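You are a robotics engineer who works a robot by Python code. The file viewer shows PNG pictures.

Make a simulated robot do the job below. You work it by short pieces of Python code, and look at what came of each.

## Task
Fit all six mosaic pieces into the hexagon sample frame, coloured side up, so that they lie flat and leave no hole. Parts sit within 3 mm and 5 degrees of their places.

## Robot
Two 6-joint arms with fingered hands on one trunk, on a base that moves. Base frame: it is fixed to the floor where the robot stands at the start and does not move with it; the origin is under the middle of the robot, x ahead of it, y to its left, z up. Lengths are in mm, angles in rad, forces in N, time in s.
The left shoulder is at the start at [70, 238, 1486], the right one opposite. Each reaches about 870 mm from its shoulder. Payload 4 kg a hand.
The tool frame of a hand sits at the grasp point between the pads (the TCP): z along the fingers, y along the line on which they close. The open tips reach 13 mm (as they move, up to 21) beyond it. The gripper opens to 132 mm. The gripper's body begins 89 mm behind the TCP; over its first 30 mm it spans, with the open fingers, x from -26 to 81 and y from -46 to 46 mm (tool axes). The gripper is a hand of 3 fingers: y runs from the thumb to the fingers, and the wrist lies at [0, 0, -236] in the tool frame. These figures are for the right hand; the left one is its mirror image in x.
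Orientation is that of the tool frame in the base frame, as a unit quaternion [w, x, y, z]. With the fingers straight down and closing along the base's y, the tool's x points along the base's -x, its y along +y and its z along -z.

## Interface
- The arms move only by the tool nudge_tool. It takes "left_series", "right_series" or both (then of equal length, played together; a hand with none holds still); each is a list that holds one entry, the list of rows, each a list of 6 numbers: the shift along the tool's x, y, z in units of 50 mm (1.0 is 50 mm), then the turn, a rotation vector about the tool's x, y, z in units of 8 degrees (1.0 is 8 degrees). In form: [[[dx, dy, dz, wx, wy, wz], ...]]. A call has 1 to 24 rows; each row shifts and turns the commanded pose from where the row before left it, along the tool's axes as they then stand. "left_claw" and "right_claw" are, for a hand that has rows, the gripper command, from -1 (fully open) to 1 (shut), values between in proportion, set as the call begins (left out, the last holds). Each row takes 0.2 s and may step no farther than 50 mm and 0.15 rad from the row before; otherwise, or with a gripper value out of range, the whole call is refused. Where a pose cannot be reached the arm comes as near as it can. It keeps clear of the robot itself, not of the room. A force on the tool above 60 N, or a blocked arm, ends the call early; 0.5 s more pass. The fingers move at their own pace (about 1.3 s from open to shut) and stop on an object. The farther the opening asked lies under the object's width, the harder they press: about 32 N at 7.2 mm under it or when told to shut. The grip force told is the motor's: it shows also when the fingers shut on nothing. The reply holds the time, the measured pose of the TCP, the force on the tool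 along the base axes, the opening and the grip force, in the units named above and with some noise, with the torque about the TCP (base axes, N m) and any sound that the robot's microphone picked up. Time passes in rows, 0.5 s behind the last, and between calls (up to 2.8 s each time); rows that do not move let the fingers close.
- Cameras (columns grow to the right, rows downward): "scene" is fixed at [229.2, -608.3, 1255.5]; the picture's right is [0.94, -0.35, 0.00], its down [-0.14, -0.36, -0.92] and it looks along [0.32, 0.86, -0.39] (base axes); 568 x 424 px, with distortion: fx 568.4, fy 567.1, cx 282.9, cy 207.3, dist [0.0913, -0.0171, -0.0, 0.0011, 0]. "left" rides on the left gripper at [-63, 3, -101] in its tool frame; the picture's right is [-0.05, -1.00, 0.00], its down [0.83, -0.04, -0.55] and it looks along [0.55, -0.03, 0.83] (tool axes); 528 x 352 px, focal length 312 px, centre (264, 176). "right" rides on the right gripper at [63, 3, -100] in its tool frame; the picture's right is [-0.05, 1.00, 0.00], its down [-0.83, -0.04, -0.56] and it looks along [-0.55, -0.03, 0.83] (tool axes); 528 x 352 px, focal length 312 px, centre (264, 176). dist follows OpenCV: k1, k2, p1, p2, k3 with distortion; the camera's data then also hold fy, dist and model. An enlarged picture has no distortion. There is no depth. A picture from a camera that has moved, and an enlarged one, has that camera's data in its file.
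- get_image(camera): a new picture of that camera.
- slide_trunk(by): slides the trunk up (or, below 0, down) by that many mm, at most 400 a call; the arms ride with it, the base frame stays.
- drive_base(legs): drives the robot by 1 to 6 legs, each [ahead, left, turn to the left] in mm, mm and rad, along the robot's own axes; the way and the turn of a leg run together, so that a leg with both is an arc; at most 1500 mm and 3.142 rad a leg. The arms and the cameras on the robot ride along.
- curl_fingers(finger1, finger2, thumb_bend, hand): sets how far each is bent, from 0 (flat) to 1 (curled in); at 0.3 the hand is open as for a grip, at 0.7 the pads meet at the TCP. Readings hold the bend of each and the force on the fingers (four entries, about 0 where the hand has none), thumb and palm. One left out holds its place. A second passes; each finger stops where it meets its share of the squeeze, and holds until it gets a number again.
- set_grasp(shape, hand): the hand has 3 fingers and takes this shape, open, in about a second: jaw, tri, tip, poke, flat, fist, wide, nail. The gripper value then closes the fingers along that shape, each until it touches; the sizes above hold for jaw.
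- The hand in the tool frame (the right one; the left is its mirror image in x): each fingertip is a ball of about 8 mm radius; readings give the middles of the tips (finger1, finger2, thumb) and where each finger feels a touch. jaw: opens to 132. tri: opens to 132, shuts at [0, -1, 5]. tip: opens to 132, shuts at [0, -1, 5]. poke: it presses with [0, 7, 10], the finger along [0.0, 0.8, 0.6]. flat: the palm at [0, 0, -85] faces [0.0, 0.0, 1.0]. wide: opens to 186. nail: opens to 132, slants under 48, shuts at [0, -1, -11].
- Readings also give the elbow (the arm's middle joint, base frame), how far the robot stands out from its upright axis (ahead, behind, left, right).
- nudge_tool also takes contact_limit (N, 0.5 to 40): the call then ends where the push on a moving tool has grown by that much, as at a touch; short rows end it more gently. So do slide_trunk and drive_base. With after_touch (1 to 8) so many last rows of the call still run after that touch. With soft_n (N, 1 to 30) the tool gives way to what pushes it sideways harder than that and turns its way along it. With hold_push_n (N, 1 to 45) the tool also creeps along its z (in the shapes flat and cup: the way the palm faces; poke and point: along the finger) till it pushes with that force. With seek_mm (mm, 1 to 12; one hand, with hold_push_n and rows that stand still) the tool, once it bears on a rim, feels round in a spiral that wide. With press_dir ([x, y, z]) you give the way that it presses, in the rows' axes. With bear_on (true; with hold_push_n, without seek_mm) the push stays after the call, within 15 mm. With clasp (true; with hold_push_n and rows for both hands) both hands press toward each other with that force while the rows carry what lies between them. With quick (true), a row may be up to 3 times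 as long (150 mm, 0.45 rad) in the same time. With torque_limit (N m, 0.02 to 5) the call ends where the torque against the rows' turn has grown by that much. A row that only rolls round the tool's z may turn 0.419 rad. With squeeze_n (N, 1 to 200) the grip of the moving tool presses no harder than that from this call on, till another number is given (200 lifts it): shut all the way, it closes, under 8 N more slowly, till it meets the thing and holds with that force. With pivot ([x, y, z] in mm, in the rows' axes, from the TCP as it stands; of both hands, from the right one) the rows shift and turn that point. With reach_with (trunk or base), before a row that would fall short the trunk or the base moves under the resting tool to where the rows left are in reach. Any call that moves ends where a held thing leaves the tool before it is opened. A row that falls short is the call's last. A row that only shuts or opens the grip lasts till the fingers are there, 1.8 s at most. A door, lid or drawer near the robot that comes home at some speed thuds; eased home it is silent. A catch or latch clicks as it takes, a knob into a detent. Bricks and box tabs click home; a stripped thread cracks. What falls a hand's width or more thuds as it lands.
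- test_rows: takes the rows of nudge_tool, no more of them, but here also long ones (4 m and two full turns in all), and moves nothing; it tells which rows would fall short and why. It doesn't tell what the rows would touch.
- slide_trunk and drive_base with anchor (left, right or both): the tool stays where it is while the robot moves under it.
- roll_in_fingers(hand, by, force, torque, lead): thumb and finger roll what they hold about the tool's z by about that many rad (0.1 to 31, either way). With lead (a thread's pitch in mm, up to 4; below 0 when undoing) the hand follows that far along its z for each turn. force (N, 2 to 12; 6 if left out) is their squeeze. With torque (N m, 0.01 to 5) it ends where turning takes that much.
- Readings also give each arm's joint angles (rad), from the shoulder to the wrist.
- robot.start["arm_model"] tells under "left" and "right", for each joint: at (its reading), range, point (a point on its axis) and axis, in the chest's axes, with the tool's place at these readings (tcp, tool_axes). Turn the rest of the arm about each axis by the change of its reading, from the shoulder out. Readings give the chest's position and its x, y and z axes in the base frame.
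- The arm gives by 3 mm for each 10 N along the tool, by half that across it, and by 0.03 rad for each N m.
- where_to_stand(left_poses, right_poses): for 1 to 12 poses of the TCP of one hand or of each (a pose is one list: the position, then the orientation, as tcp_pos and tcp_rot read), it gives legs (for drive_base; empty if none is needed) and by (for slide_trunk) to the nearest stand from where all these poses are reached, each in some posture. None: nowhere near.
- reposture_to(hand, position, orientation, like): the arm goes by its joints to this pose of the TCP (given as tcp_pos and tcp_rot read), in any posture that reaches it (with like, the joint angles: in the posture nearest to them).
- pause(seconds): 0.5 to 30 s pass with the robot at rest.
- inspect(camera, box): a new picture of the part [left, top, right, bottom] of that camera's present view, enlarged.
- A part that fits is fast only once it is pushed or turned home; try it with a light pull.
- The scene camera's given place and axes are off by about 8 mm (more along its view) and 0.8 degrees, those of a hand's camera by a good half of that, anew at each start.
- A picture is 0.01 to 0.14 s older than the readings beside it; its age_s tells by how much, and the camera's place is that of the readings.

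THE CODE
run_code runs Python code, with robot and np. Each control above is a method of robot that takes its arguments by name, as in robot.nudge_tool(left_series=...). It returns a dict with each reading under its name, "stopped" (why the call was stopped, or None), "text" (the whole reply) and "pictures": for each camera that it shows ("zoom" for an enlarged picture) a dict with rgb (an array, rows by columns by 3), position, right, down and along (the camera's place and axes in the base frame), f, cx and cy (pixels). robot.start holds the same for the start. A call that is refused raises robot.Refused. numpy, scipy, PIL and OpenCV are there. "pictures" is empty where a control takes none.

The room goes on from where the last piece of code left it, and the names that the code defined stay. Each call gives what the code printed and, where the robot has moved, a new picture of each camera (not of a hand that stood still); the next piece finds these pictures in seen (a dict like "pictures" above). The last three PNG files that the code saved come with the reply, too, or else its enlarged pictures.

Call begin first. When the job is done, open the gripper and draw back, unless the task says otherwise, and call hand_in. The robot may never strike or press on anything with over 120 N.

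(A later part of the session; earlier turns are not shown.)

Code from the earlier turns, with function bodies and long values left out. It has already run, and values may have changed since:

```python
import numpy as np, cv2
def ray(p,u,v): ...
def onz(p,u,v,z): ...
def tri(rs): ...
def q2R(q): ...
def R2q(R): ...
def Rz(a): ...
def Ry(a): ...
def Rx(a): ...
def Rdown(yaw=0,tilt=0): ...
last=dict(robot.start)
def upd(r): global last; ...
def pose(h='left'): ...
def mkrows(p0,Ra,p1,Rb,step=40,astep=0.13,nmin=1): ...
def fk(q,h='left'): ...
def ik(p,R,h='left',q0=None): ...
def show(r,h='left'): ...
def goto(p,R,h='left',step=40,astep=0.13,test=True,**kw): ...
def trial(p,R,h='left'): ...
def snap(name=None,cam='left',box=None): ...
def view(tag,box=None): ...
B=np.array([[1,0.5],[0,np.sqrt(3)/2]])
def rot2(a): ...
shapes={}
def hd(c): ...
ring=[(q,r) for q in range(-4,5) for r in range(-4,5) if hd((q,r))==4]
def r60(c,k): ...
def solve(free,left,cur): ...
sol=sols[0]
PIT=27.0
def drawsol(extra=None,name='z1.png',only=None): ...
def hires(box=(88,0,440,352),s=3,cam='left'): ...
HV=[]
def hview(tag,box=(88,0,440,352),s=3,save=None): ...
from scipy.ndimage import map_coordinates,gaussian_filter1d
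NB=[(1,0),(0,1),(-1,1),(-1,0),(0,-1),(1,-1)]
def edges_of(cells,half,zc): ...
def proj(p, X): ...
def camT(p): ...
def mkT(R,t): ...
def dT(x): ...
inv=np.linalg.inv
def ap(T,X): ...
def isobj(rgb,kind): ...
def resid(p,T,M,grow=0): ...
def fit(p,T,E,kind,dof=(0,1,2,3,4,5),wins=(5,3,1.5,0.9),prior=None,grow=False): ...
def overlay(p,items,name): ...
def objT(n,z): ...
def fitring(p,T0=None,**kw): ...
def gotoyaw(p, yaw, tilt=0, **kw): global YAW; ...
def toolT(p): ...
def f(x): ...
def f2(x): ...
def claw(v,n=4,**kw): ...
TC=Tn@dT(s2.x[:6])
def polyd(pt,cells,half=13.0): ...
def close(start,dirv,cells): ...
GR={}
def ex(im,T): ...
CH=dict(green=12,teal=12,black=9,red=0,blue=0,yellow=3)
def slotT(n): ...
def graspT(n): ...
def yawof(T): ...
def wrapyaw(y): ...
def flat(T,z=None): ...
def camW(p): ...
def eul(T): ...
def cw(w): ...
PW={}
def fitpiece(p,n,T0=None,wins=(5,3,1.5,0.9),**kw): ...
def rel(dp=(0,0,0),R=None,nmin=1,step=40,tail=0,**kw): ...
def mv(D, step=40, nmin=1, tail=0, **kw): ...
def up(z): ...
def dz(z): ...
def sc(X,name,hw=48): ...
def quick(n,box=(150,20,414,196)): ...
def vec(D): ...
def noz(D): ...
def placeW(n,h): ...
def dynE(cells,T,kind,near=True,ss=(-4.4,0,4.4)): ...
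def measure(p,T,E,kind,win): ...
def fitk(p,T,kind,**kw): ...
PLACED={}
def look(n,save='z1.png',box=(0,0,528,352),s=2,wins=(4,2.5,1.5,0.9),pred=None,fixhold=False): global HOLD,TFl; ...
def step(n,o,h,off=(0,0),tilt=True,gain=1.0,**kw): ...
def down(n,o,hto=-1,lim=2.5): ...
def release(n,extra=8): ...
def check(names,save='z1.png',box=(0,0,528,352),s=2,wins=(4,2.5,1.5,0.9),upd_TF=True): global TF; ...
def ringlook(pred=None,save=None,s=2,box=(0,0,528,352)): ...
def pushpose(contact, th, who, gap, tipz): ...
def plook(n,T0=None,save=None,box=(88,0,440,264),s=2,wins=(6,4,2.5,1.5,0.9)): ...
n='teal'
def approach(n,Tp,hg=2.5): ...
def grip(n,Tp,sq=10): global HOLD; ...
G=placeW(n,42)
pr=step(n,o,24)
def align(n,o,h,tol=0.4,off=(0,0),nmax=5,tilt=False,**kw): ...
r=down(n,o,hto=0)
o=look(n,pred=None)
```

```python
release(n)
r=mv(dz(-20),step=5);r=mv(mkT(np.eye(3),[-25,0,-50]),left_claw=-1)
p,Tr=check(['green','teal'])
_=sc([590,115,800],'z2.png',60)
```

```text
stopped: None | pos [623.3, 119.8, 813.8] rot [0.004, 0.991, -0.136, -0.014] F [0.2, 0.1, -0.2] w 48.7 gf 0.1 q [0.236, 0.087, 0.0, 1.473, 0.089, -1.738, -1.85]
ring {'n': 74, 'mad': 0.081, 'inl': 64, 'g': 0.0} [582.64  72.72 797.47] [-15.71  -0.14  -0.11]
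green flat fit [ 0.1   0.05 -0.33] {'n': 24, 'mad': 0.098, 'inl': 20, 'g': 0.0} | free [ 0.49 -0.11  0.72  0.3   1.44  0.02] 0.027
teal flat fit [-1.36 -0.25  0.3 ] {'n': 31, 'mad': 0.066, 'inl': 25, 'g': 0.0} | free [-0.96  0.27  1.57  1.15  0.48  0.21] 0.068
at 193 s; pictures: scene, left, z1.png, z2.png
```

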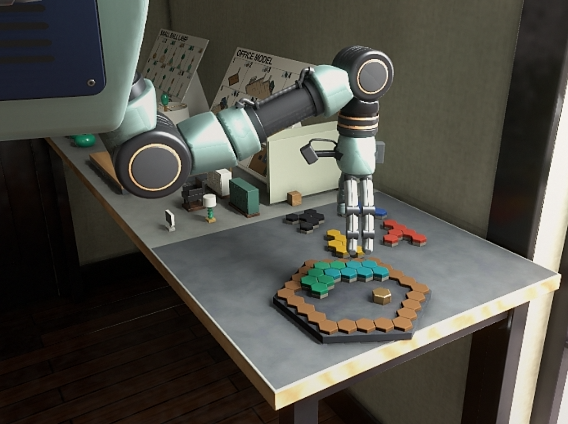

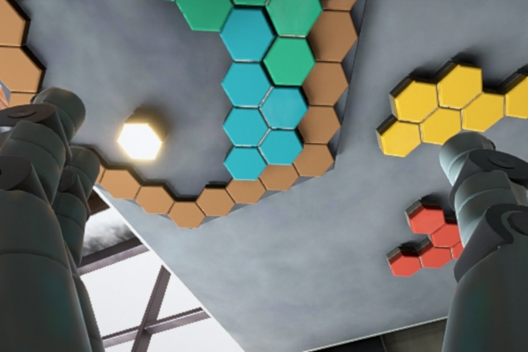

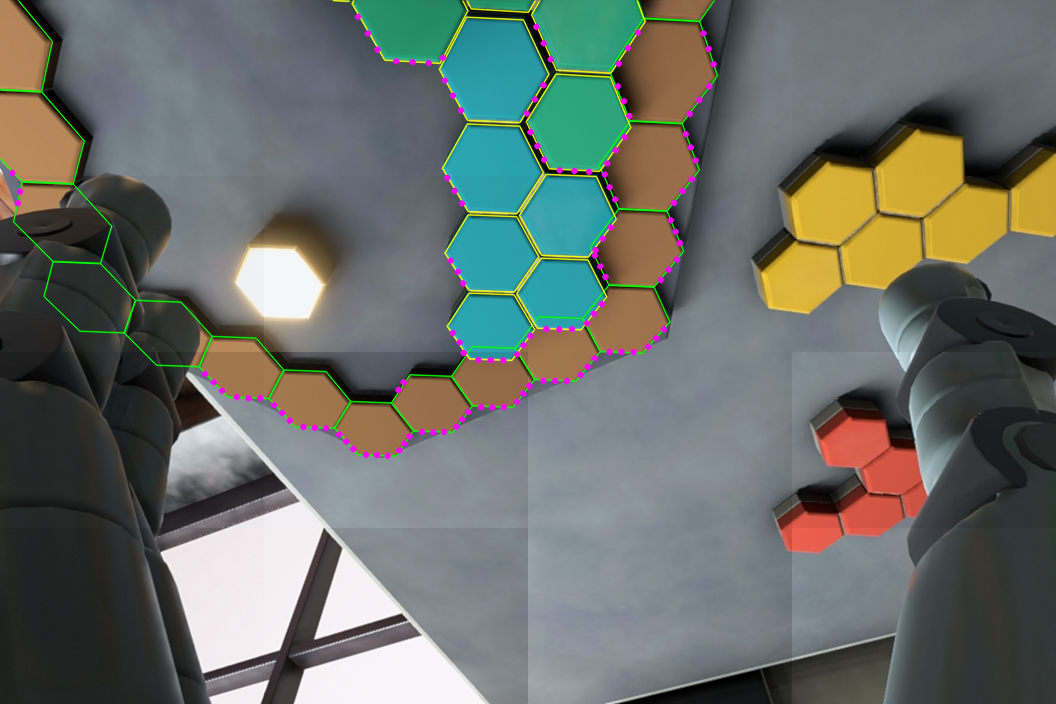

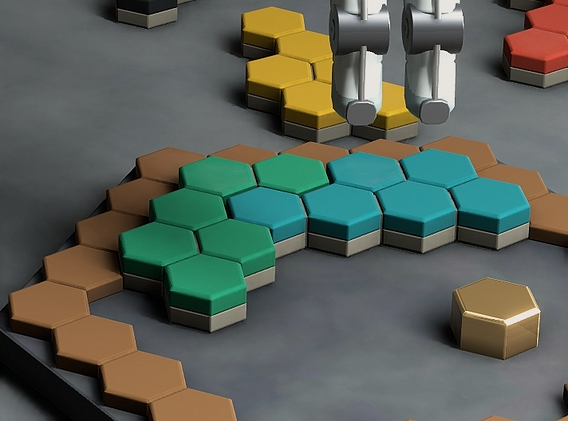

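```python
def pushpose(contact,th,who,gap,tipz,tilt=6):
    ft=np.array([[-12,74,5],[12,74,5],[0,-75,4.]]) if last['left_gripper_width']>128 else np.array(last['left_fingertips'])
    ey=np.array([np.cos(np.radians(th)),np.sin(np.radians(th))])
    if who=='f': b=np.r_[0,ft[:2,1].mean(),5];c=contact+ey*gap;R=Rdown(th-90)@Rx(tilt);zc=8
    else: b=np.r_[0,ft[2,1],4];c=contact-ey*gap;R=Rdown(th-90)@Rx(-tilt);zc=9.5
    return mkT(R,np.r_[c,-6+tipz+zc]-R@b)
def seat(Tf,ct,th,who,names,lat=0,tipz=2.5,gap=2.5,tilt=6,travel=5.5):
    D=Tf@pushpose(ct,th,who,gap,20,tilt);print('other tip height over floor',(ap(pushpose(ct,th,who,0,tipz,tilt),np.array([0,-75 if who=='f' else 74,13.]))[2]+6).round(1))
    r=mv(D,step=20,tail=1);Tf=ringlook(inv(D)@Tf)
    D=noz(Tf@pushpose(ct,th,who,gap,16,tilt));r=mv(D,step=3,tail=1);Tf=ringlook(inv(D)@Tf)
    D=noz(Tf@pushpose(ct,th,who,gap,tipz,tilt));print(vec(D));r=mv(D,step=1.5,contact_limit=3);
    if r['stopped']: show(r);return Tf
    Tf=ringlook(inv(D)@Tf);print('to go',vec(Tf@pushpose(ct,th,who,0,tipz,tilt)))
    D=noz(Tf@pushpose(ct,th,who,-1.5,tipz,tilt));D[0,3]*=0.7;r=mv(D,step=0.6,contact_limit=2);Tf=ringlook(inv(D)@Tf);print('to go',vec(Tf@pushpose(ct,th,who,0,tipz,tilt)))
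    if not r['stopped']:
        D=noz(Tf@pushpose(ct,th,who,-travel,tipz,tilt));D[0,3]=D[0,3]*0.6+lat;r=mv(D,step=0.3,contact_limit=2)
    show(r);print(r['left_finger forces'],r.get('left_touch'))
    p,Tr=check(names,upd_TF=False);Tf=TC@Tr;print('to go',vec(Tf@pushpose(ct,th,who,0,tipz,tilt)));return Tf
g=GR['teal'][12];ct=(g['balls'][0]+g['balls'][1])/2
Tf=seat(TC@Tr,ct,270,'f',['green','teal'])
_=sc([590,115,800],'z2.png',60)
```

```text
other tip height over floor 18.1
ring {'n': 49, 'mad': 0.075, 'inl': 47, 'g': 0.0} [579.96  70.52 798.36]
ring {'n': 50, 'mad': 0.063, 'inl': 49, 'g': 0.0} [580.21  71.2  798.97]
[ 0.67  1.26 13.4   0.    0.    0.18]
ring {'n': 48, 'mad': 0.071, 'inl': 47, 'g': 0.0} [581.13  70.72 800.56]
to go [ 0.48 -2.26  0.13  0.56  0.72 -0.29]
ring {'n': 44, 'mad': 0.073, 'inl': 43, 'g': 0.0} [580.64  70.73 798.78]
to go [ 0.35  1.27 -0.13  0.51  0.67 -0.31]
stopped: None | pos [636.8, 167.0, 817.1] rot [-0.047, 0.99, -0.135, 0.007] F [0.1, -0.8, 1.3] w 131.4 gf 0.1 q [0.234, 0.154, 0.0, 1.471, 0.058, -1.677, -1.868]
[0.7, 1.1, 0.1, 0.1, 0.0, 0.0] [[-8.3, 68.3, 4.2], [6.9, 68.9, 2.9], None]
ring {'n': 39, 'mad': 0.069, 'inl': 36, 'g': 0.0} [581.27  70.47 801.03] [-15.78   0.01  -0.11]
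green flat fit [ 0.05 -0.47  0.35] {'n': 7, 'mad': 0.034, 'inl': 6, 'g': 0.0} | free [-0.03 -0.25 -1.51  0.33  0.11  0.13] 0.01
teal flat fit [ 0.3  -0.52  0.12] {'n': 28, 'mad': 0.086, 'inl': 26, 'g': 0.0} | free [ 0.23 -0.44 -0.13 -0.51 -0.32  0.21] 0.071
to go [-0.25  5.14 -1.54  0.44 -0.03  0.14]
at 205 s; pictures: scene, left, z1.png, z2.png
```

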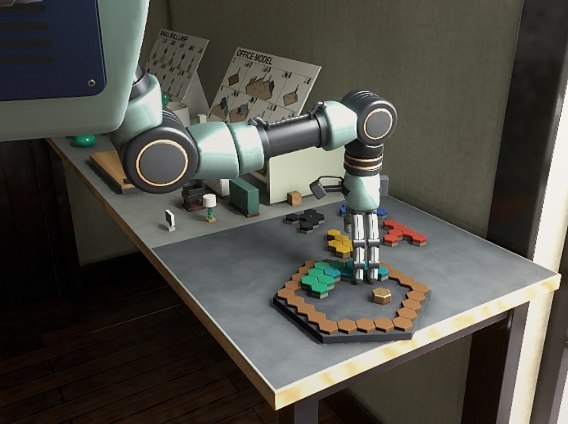

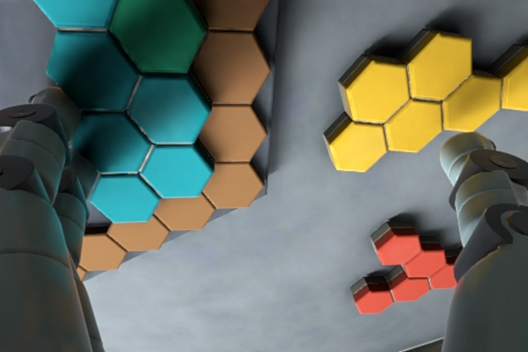

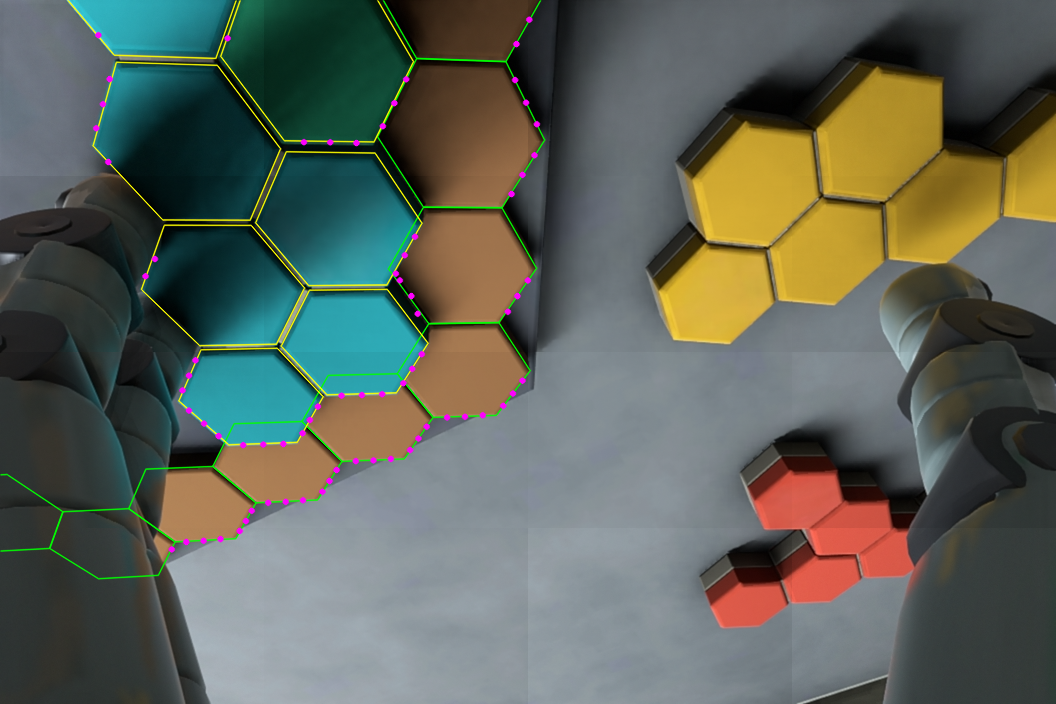

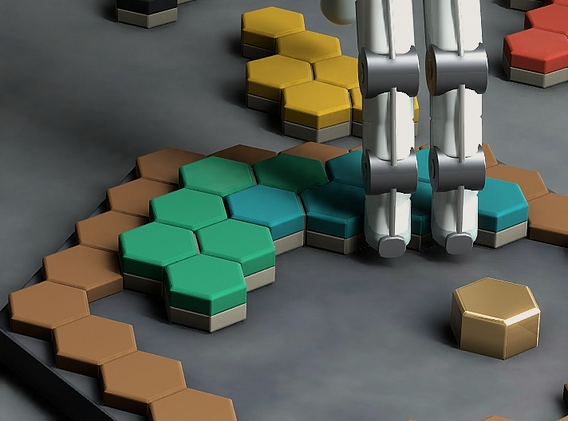

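```python
def backoff(who='f'):
    mv(mkT(np.eye(3),[0,3.5 if who=='f' else -3.5,-1]),nmin=2);rel([0,0,18],step=5);rel([0,0,55])
backoff()
r=gotoyaw([640,170,885],-108.7);show(r)
r=upd(robot.drive_base(legs=[[-30,160,0]]));print(r['stopped'],r['robot x, y, heading'],r['left_tcp_pos'])
n='black';G=PW[n]@graspT(n)
r=gotoyaw([G[0,3],G[1,3],845],wrapyaw(yawof(G)),left_claw=cw(GR[n][CH[n]]['w']+16));show(r)
Tp,W,i=plook(n,save='z1.png',s=3)
```

```text
stopped: None | pos [642.2, 168.2, 883.3] rot [-0.002, 0.81, 0.586, 0.003] F [-0.4, -0.3, 1.0] w 131.4 gf 0.1 q [0.298, 0.232, 0.0, 1.587, 0.227, -1.881, -0.316]
None [108.4, 10.6, -0.003] [608.6, 332.2, 884.7]
stopped: None | pos [625.6, 376.8, 843.0] rot [-0.001, 0.813, 0.582, -0.002] F [0.5, -0.7, 0.6] w 92.8 gf 0.0 q [0.347, 0.311, 0.0, 1.358, 0.293, -1.717, -0.394]
black {'n': 30, 'mad': 0.064, 'inl': 26, 'g': 0.0} [645.56 393.41 794.82] [-20.05  -1.91  -3.57]
at 215 s; pictures: scene, right, left, z1.png
```

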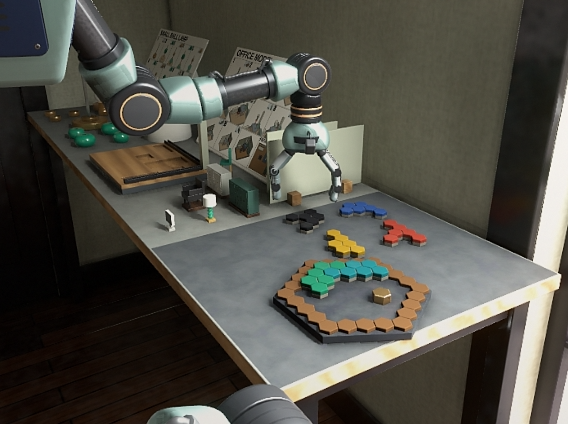

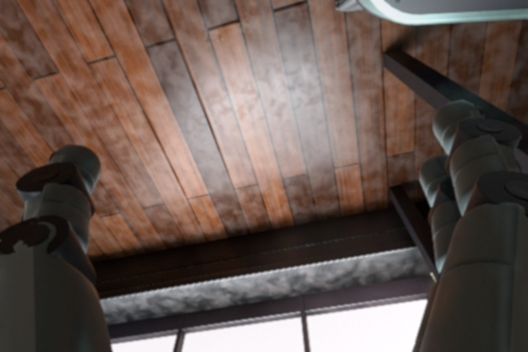

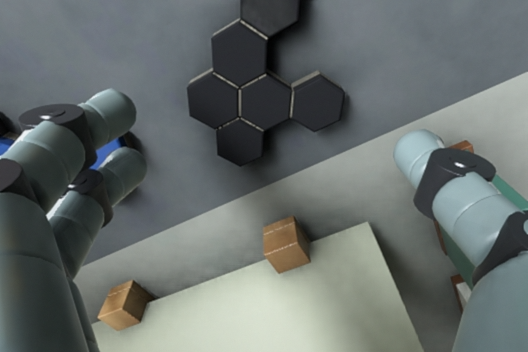

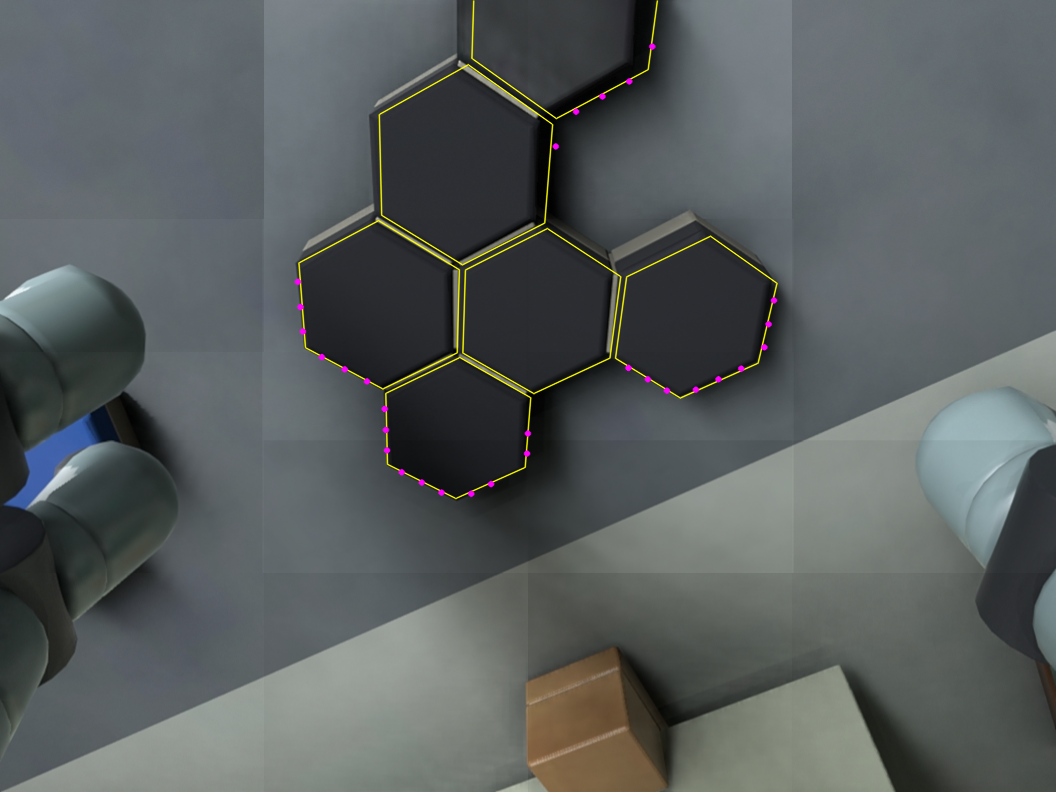

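```python
_dynE=dynE;_measure=measure
def dynE(cells,T,kind,near=True,ss=(-4.4,0,4.4)):
    if kind!='black': return _dynE(cells,T,kind,near,ss)
    o=inv(T)[:3,3];E=[];cs=set(cells)
    for c in cells:
        cc=np.r_[B@np.array(c)*PIT,0]
        for i,d in enumerate(NB):
            inner=(c[0]+d[0],c[1]+d[1]) in cs
            n_=np.array([np.cos(np.pi/3*i),np.sin(np.pi/3*i),0]);t=np.array([-n_[1],n_[0],0])
            v=o-(cc+n_*13);phi=np.degrees(np.arctan2(-(v@n_),v[2]))
            if phi>(35 if inner else 62): continue
            if phi>=45: X=cc+n_*11.6
            elif phi>-1: X=cc+n_*13+[0,0,-1.4]
            elif not inner and phi<-8: X=cc+n_*13+[0,0,-ZMID]
            else: continue
            for s_ in ss: E.append((X+t*s_,n_,t,phi))
    return E
ZMID=7.0
def measure(p,T,E,kind,win):
    if kind!='black': return _measure(p,T,E,kind,win)
    if 'gray' not in p: p['gray']=p['rgb'].astype(np.float32).mean(2)
    img=p['gray'];H,W=img.shape;M=[];ss=np.arange(-win-1.6,win+1.601,0.08);ts=np.linspace(-1.6,1.6,9)
    for X,n,t,phi in E:
        Gc=ap(T,X+ss[:,None,None]*n+ts[None,:,None]*t);uv=proj(p,Gc)
        if uv.min()<1 or uv[...,0].max()>W-2 or uv[...,1].max()>H-2: continue
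        pr=map_coordinates(img,[uv[...,1],uv[...,0]],order=1).mean(1)
        g=gaussian_filter1d(pr,1.5,order=1);sh=g-np.maximum(np.maximum(np.roll(g,7),np.roll(g,-7)),0)
        ok=np.abs(ss)<=win;sc_=np.where(ok&(np.roll(pr,8)<75),sh/(np.roll(pr,6)+25)*100,-1);i=np.argmax(sc_)
        if sc_[i]<2.0: continue
        i=i-2+np.argmax(g[i-2:i+3]);den=g[i-1]-2*g[i]+g[i+1];s=ss[i]+(np.clip(0.04*(g[i-1]-g[i+1])/den,-.08,.08) if den<0 else 0)
        M.append((X,n,t,proj(p,ap(T,X+s*n)),sc_[i],phi))
    return M
p=HV[-1];T=inv(camW(p))@flat(W,794)
def prior(T): return np.r_[(camW(p)@T)[2,:2]*25]
T,M,i=fitk(p,T,n,dof=(0,1,5),wins=(4,3));T,M,i=fitk(p,T,n,wins=(2,1.5,0.8),prior=prior);W=camW(p)@T;print(i,W[:3,3],eul(W))
rs=resid(p,T,M);ph=np.array([m[5] for m in M]);print('near walls',np.median(rs[ph<-5]),(ph<-5).sum(),'far',np.median(rs[ph>-5]))
overlay(p,[(T,shapes[n],13,-1.4,M,(255,255,0))],'z1.png');Tp=TC@T
```

```text
{'n': 56, 'mad': 0.032, 'inl': 55, 'g': 0.0} [646.11012185 393.75690144 794.04822096] [-18.27   0.25  -0.28]
near walls 0.1580907652123548 9 far 0.023291553370689964
at 215 s; pictures: z1.png
```

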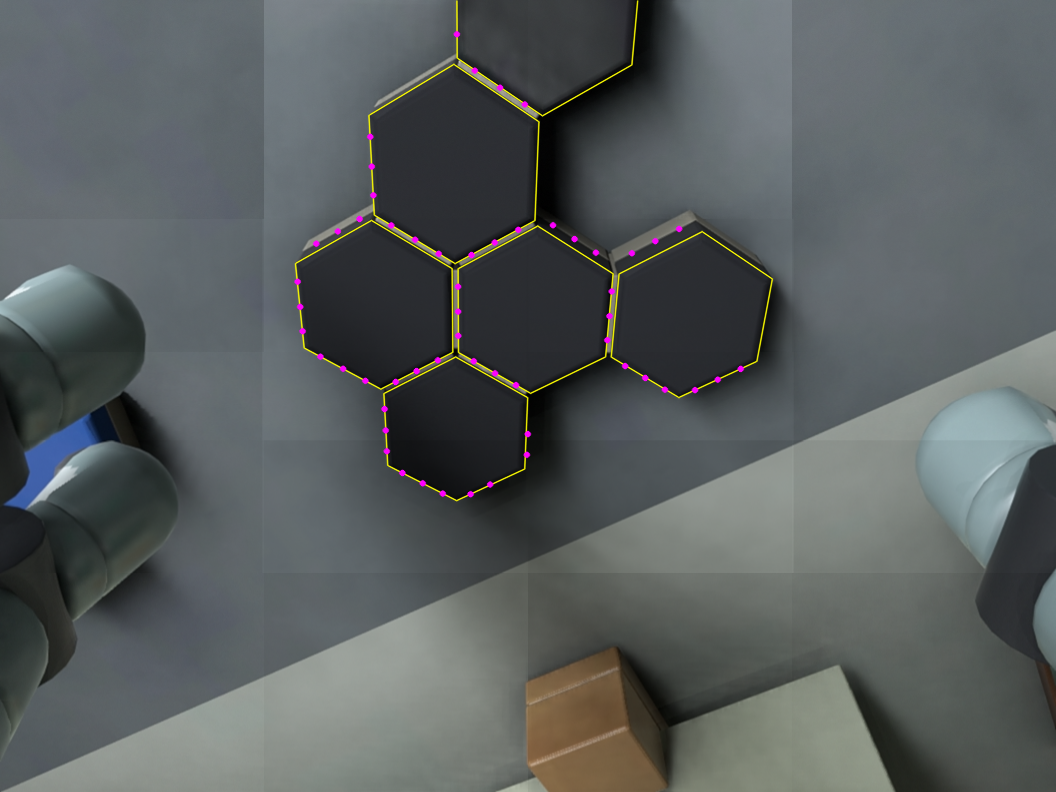

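```python
ZMID=7.5
Tp=approach(n,Tp,2.3);grip(n,Tp)
```

```text
black {'n': 61, 'mad': 0.035, 'inl': 61, 'g': 0.0} [645.68 394.33 794.22] [-18.2    0.28  -0.1 ]
to go [ 0.45 -0.89 13.04  0.35  0.05 -0.03]
black {'n': 63, 'mad': 0.042, 'inl': 63, 'g': 0.0} [646.93 393.43 796.33] [-18.08   0.38   0.09]
to go [-0.82 -1.52  0.36  0.51  0.19 -0.15]
black {'n': 63, 'mad': 0.037, 'inl': 63, 'g': 0.0} [646.49 392.97 795.26] [-18.1    0.34   0.04]
to go [ 0.   -0.15 -0.77  0.46  0.16 -0.13]
black {'n': 63, 'mad': 0.039, 'inl': 63, 'g': 0.0} [647.27 395.32 796.87] [-18.19   0.43   0.2 ]
to go [-0.19 -0.03  0.44  0.41  0.15  0.37]
stopped: None | pos [626.4, 377.7, 799.8] rot [0.0, 0.808, 0.589, -0.001] F [-0.6, 0.4, 0.7] w 70.1 gf 10.1 q [0.347, 0.283, 0.0, 1.222, 0.269, -1.583, -0.407]
[4.1, 5.5, 0.1, 0.0, 9.4, 0.0] [[-6.9, 37.1, 5.7], [7.5, 37.3, 4.8], [-0.1, -39.9, 5.9]]
stopped: None | pos [627.6, 376.3, 828.2] rot [0.0, 0.808, 0.589, -0.001] F [0.4, 0.6, 0.0] w 70.1 gf 10.2 q [0.346, 0.3, 0.0, 1.316, 0.286, -1.672, -0.386]
[4.1, 5.6, 0.0, 0.1, 8.6, 0.0] [[-7.4, 37.6, 5.1], [7.8, 37.3, 5.1], [0.4, -39.7, 6.0]] [-0.2, 0.1, -0.7]
{'n': 71, 'mad': 0.034, 'inl': 71, 'g': 0.0} hold vs plan [ 0.55  1.75 -2.74  0.34 -0.64  0.2 ]
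at 225 s; pictures: scene, left, z1.png, z2.png
```

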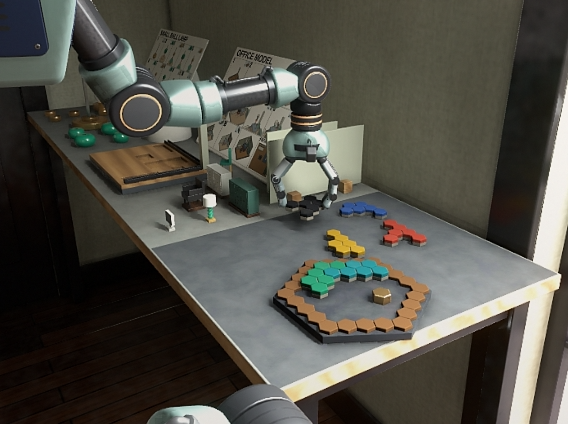

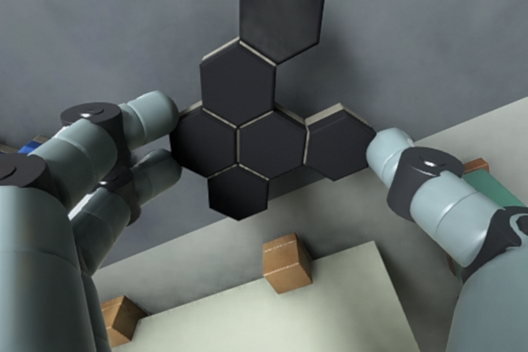

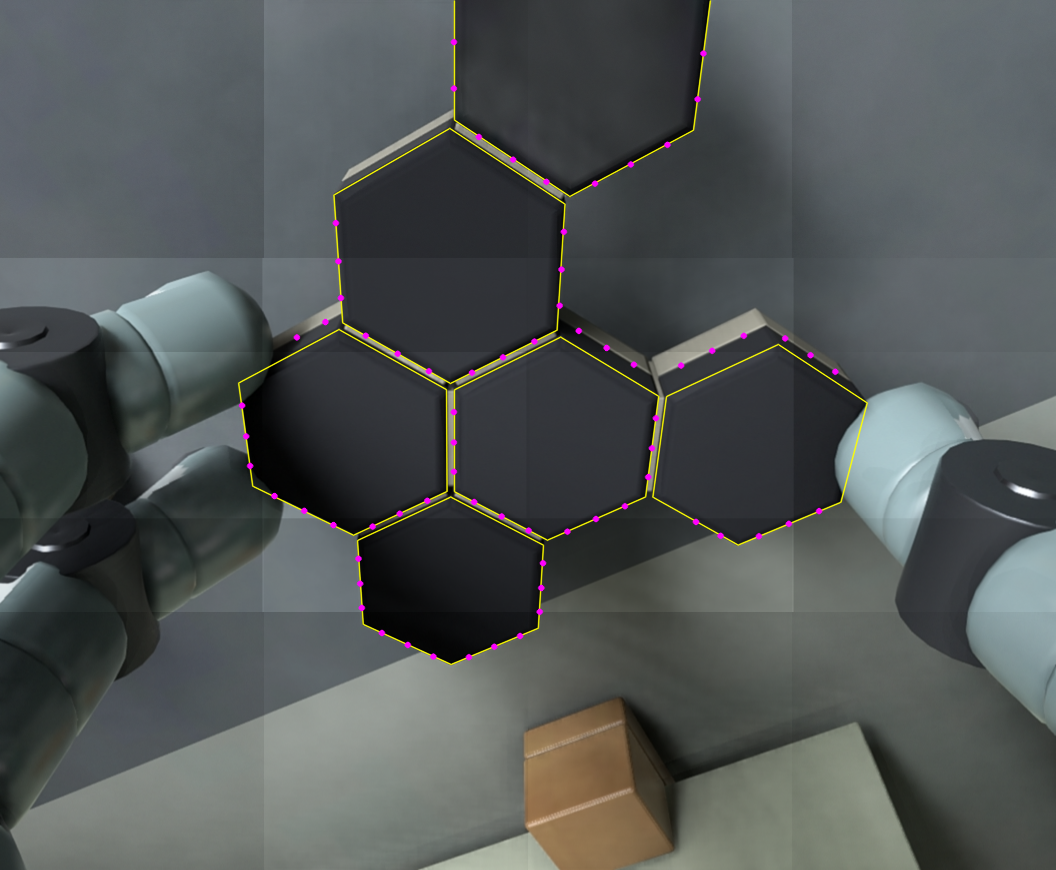

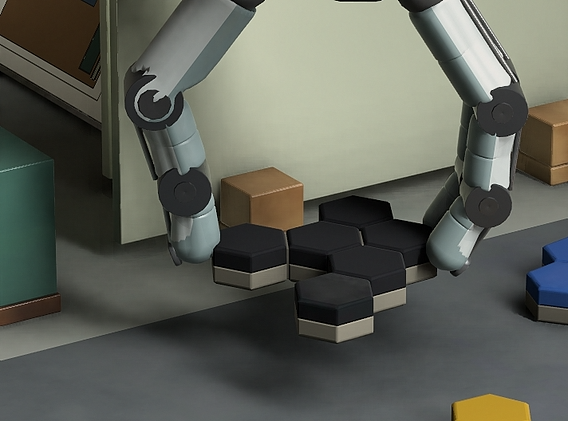

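```python
r=rel([0,0,40],step=15)
r=gotoyaw([610,280,868],-108.7,step=25)
r=upd(robot.drive_base(legs=[[-60,-180,0]]));print(r['stopped'],r['robot x, y, heading'],r['left_tcp_pos'],r['left_gripper_width'])
G=placeW(n,42)
r=gotoyaw(G[:3,3],wrapyaw(yawof(G)),step=25,astep=0.1);show(r)
o=look(n,None,wins=(6,4,2,0.9));pr=step(n,o,24);o=look(n,pred=pr)
_=sc(pose()[0],'z2.png',60)
```

```text
None [47.6, -163.6, 0.0] [550.9, 101.8, 867.4] 70.0
stopped: None | pos [537.4, 59.7, 849.9] rot [0.0, 0.921, -0.389, -0.001] F [-0.3, -0.2, -0.8] w 69.8 gf 10.1 q [0.239, -0.03, 0.0, 1.588, -0.03, -1.827, -2.374]
piece {'n': 70, 'mad': 0.058, 'inl': 65, 'g': 0.0} slip [-0.04 -0.05 -0.1   0.45 -0.22  0.09]
ring {'n': 70, 'mad': 0.08, 'inl': 67, 'g': 0.0} [585.09  74.91 798.64] [-15.66   0.18  -0.  ]
>> piece vs slot (z = height over floor) [ 3.41  0.19 39.71  1.15 -0.58  0.17]
move [-0.14 -3.36 15.84  0.57 -1.15  0.17]
piece {'n': 64, 'mad': 0.059, 'inl': 60, 'g': 0.0} slip [ 0.01  0.08 -0.11  0.14  0.05 -0.  ]
ring {'n': 72, 'mad': 0.085, 'inl': 64, 'g': 0.0} [583.17  73.84 800.46] [-15.51   0.12   0.18]
>> piece vs slot (z = height over floor) [ 0.31  0.36 24.    0.37  0.25 -0.1 ]
at 236 s; pictures: scene, right, left, z1.png, z2.png
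```

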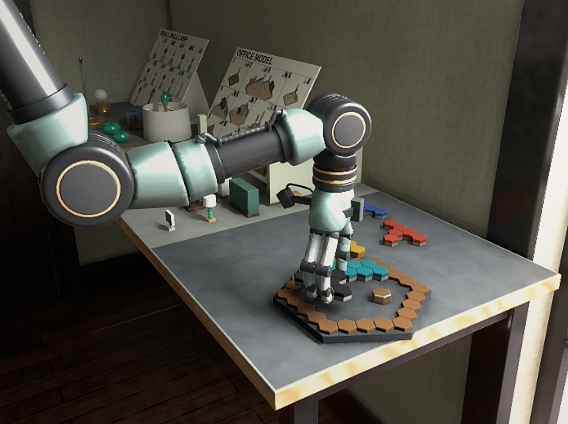

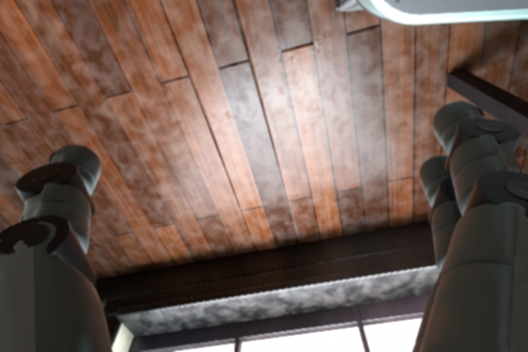

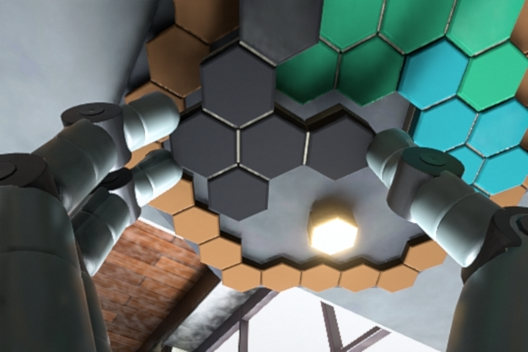

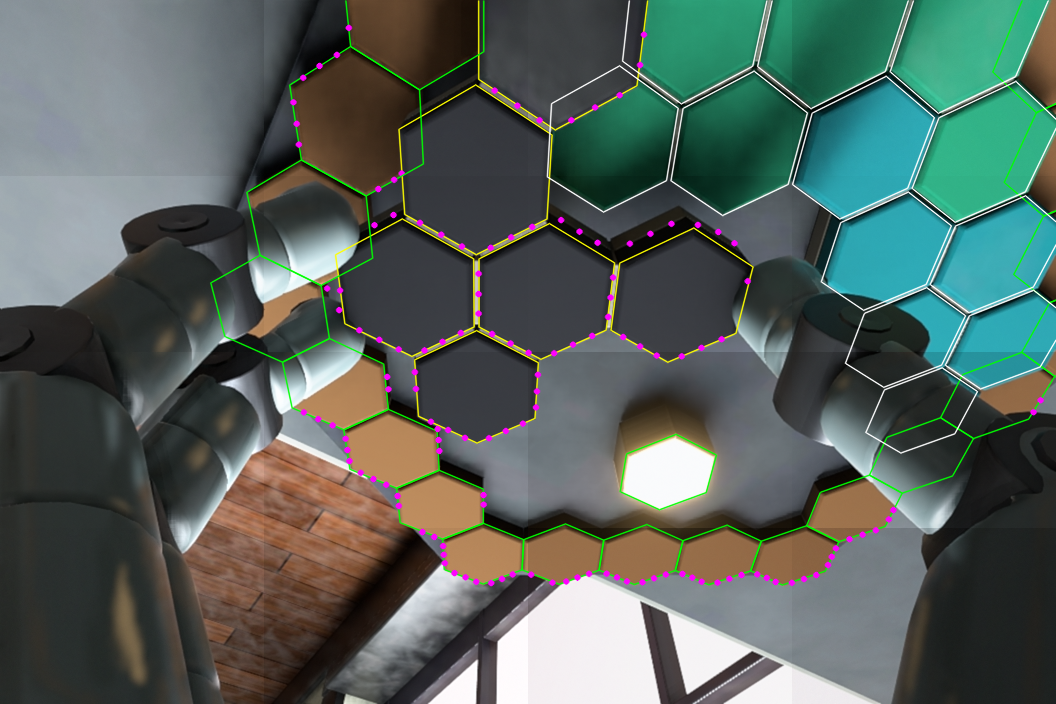

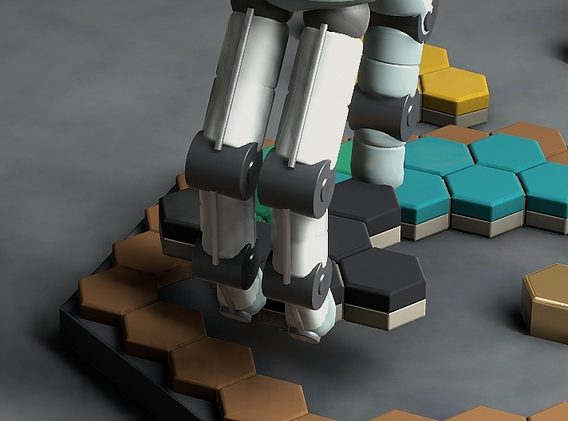

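```python
def insert(n,o,off=(0,0)):
    o=align(n,o,16.5,tol=0.55,nmax=4,off=off)
    r=down(n,o,hto=8.5);o=look(n,None,wins=(3,2,1.5,0.9))
    if r['stopped']: print('EARLY TOUCH');return o
    o=align(n,o,o['E'][2,3],tol=0.55,nmax=2,off=off,contact_limit=2.5)
    r=down(n,o,hto=0);o=look(n,wins=(3,2,1.5,0.9));print(last['left_mean force'])
    return o
o=insert(n,o)
_=sc(pose()[0],'z2.png',60)
```

```text
move [-0.05 -0.05  7.5   0.    0.   -0.09]
piece {'n': 65, 'mad': 0.055, 'inl': 62, 'g': 0.0} slip [ 0.03  0.03 -0.02  0.08 -0.1  -0.08]
ring {'n': 66, 'mad': 0.053, 'inl': 61, 'g': 0.0} [583.45  74.7  800.8 ] [-15.66  -0.1    0.07]
>> piece vs slot (z = height over floor) [-0.99 -0.1  15.82  0.43  0.15 -0.18]
move [ 0.04  0.42 -0.01  0.    0.   -0.17]
piece {'n': 65, 'mad': 0.05, 'inl': 63, 'g': 0.0} slip [-0.   -0.    0.    0.02 -0.05 -0.03]
ring {'n': 67, 'mad': 0.045, 'inl': 59, 'g': 0.0} [583.39  74.74 800.8 ] [-15.66  -0.09   0.06]
>> piece vs slot (z = height over floor) [-0.87 -0.02 15.8   0.45  0.12 -0.2 ]
move [-0.    0.36 -0.01  0.    0.   -0.19]
piece {'n': 63, 'mad': 0.051, 'inl': 61, 'g': 0.0} slip [-0.   -0.01  0.   -0.04  0.07  0.03]
ring {'n': 67, 'mad': 0.055, 'inl': 60, 'g': 0.0} [584.58  75.89 800.42] [-15.63   0.09   0.01]
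>> piece vs slot (z = height over floor) [ 0.36  0.49 15.77  0.33  0.15  0.31]
move [-0.2  -0.12  0.01  0.    0.    0.32]
piece {'n': 64, 'mad': 0.049, 'inl': 62, 'g': 0.0} slip [ 0.    0.01 -0.    0.03 -0.04 -0.01]
ring {'n': 67, 'mad': 0.055, 'inl': 59, 'g': 0.0} [585.23  75.43 800.6 ] [-15.65  -0.01   0.1 ]
>> piece vs slot (z = height over floor) [-0.62 -0.03 15.67  0.31  0.08 -0.2 ]
stopped: None | pos [538.0, 62.4, 820.7] rot [-0.01, 0.92, -0.391, -0.006] F [-0.2, 0.7, -0.7] w 69.7 gf 9.7 q [0.239, -0.035, 0.0, 1.494, -0.058, -1.735, -2.377]
[4.5, 5.8, 0.1, 0.1, 8.1, 0.0] [[-6.6, 38.1, 5.7], [8.3, 36.5, 4.8], [-0.1, -40.2, 6.7]]
piece {'n': 65, 'mad': 0.046, 'inl': 60, 'g': 0.0} slip [-0.04  0.   -0.01 -0.03 -0.1  -0.01]
ring {'n': 57, 'mad': 0.04, 'inl': 53, 'g': 0.0} [583.54  75.32 801.01] [-15.64  -0.03   0.17]
>> piece vs slot (z = height over floor) [-0.05  0.3   8.38  0.32 -0.08 -0.22]
stopped: stopped in row 9 (left hand): the force on the tool changed by as much as was asked; the commanded pose now lies on the row's line, as far along as the tool got | pos [538.2, 62.3, 815.5] rot [-0.01, 0.92, -0.391, -0.006] F [0.4, 0.1, -0.1] w 69.6 gf 9.7 q [0.237, -0.035, 0.0, 1.478, -0.056, -1.719, -2.375]
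[4.5, 6.6, 0.0, 0.0, 8.3, 0.1] [[-7.6, 37.1, 6.5], [7.9, 38.3, 6.5], [-0.3, -40.0, 6.8]]
piece {'n': 67, 'mad': 0.054, 'inl': 54, 'g': 0.0} slip [-0.11 -0.13  0.33  0.36  0.13  0.19]
ring {'n': 60, 'mad': 0.061, 'inl': 56, 'g': 0.0} [583.32  73.63 800.36] [-14.84  -0.71   0.44]
>> piece vs slot (z = height over floor) [-1.98 -1.3   4.65  0.39 -0.63 -0.83]
[-0.06, -0.18, -0.69]
at 246 s; pictures: scene, left, z1.png, z2.png
```

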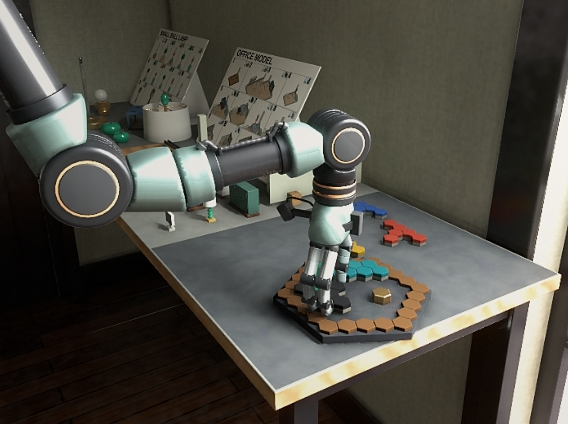

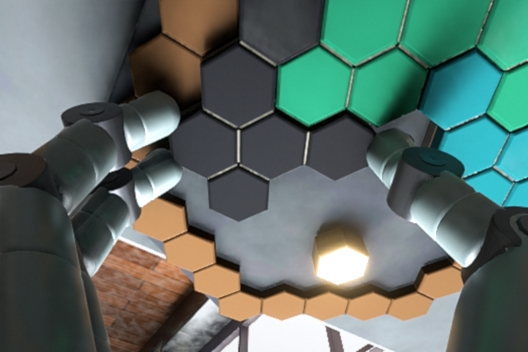

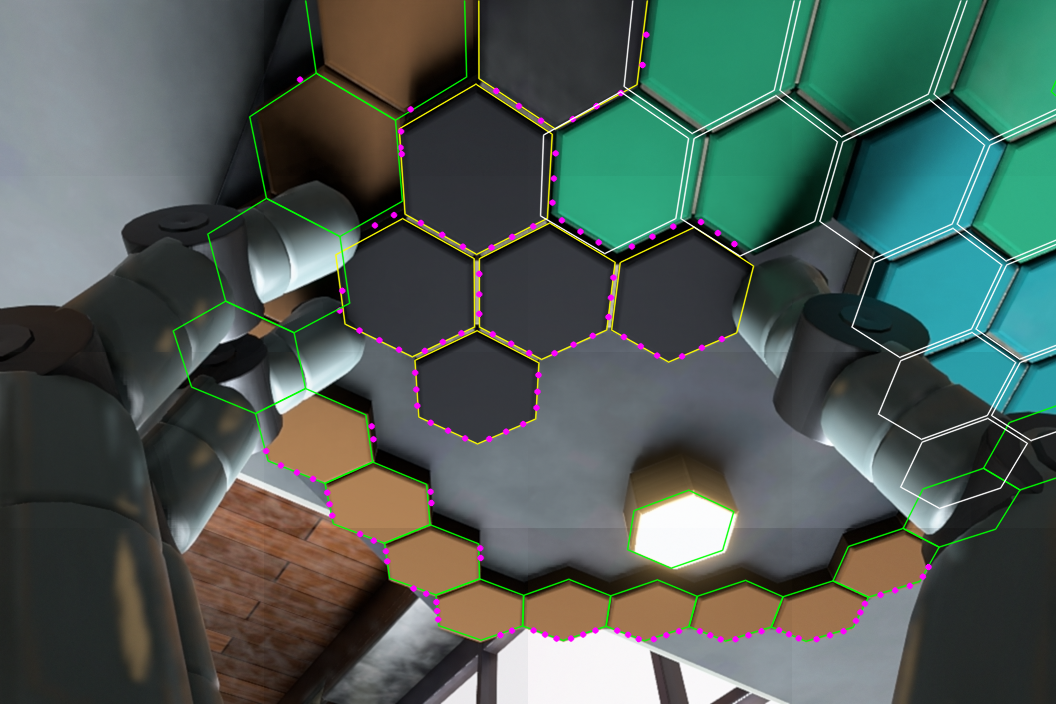

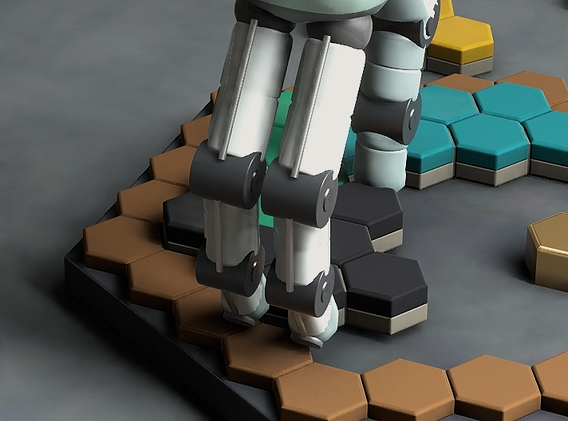

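```python
p=o['p'];TF=mkT(Rz(-15.64),[583.6,75.3,800.8])
def prior(T): return np.r_[(camW(p)@T)[2,:2]*60]
Tr,Mr,ir=fitk(p,inv(camW(p))@TF,'ring',dof=(0,1,2,5),wins=(2.5,1.5));Tr,Mr,ir=fitk(p,Tr,'ring',wins=(1.5,0.9),prior=prior)
W=camW(p)@Tr;print(ir,W[:3,3].round(2),eul(W))
cen=mkT(np.eye(3),np.r_[np.mean([B@np.array(c)*PIT for c in shapes[n]],0),0]);print(vec(inv(Tr@slotT(n)@up(8)@cen)@o['Tp']@cen))
overlay(p,[(o['Tp'],shapes[n],13,-1.4,None,(255,255,0)),(Tr,ring,13.5,-1,Mr,(0,255,0))]+[(Tr@slotT(m)@up(8),shapes[m],13,-1.4,None,(255,255,255)) for m in PLACED],'z1.png')
```

```text
{'n': 60, 'mad': 0.048, 'inl': 55, 'g': 0.0} [583.84  75.1  801.37] [-15.65  -0.05   0.18]
[ 0.02 -0.06  3.01  0.67  0.02 -0.02]
at 246 s; pictures: z1.png
```

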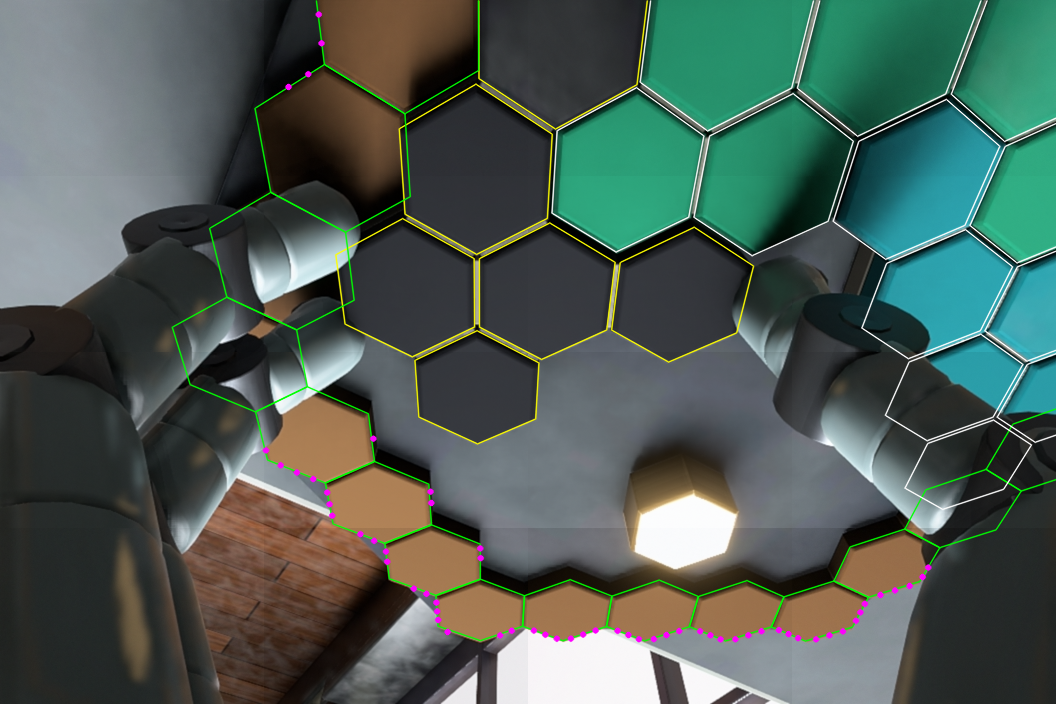

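```python
_look=look
def look(n,*a,**k):
    global TF
    o=_look(n,*a,**k)
    if o['ok'] and np.abs(eul(TFl)[1:]).max()<0.4: TF=flat(TFl)
    return o
release(n,3)
r=mv(dz(-20),step=4);r=mv(mkT(np.eye(3),[-35,15,-65]),left_claw=-1)
p,Tr=check(['green','teal','black'])
_=sc([560,80,800],'z2.png',60)
```

```text
stopped: None | pos [538.1, 62.2, 815.7] rot [-0.01, 0.92, -0.391, -0.006] F [0.5, -0.3, 0.3] w 77.5 gf 0.1 q [0.237, -0.035, 0.0, 1.48, -0.056, -1.719, -2.375]
ring {'n': 153, 'mad': 0.143, 'inl': 118, 'g': 0.0} [585.92  73.53 797.05] [-15.66   0.16   0.07]
green flat fit [-0.02 -0.02  1.09] {'n': 44, 'mad': 0.325, 'inl': 21, 'g': 0.0} | free [ 0.66 -0.04  0.73 -1.89  0.65  1.09] 0.167
teal flat fit [ 0.07 -0.93 -0.09] {'n': 28, 'mad': 0.125, 'inl': 20, 'g': 0.0} | free [ 0.24  0.04  1.45  0.96  0.4  -0.03] 0.102
black flat fit [-0.55  0.51  0.24] {'n': 71, 'mad': 0.062, 'inl': 59, 'g': 0.0} | free [-0.55  0.24  0.73 -0.5  -0.29  0.11] 0.07
at 251 s; pictures: scene, left, z1.png, z2.png
```

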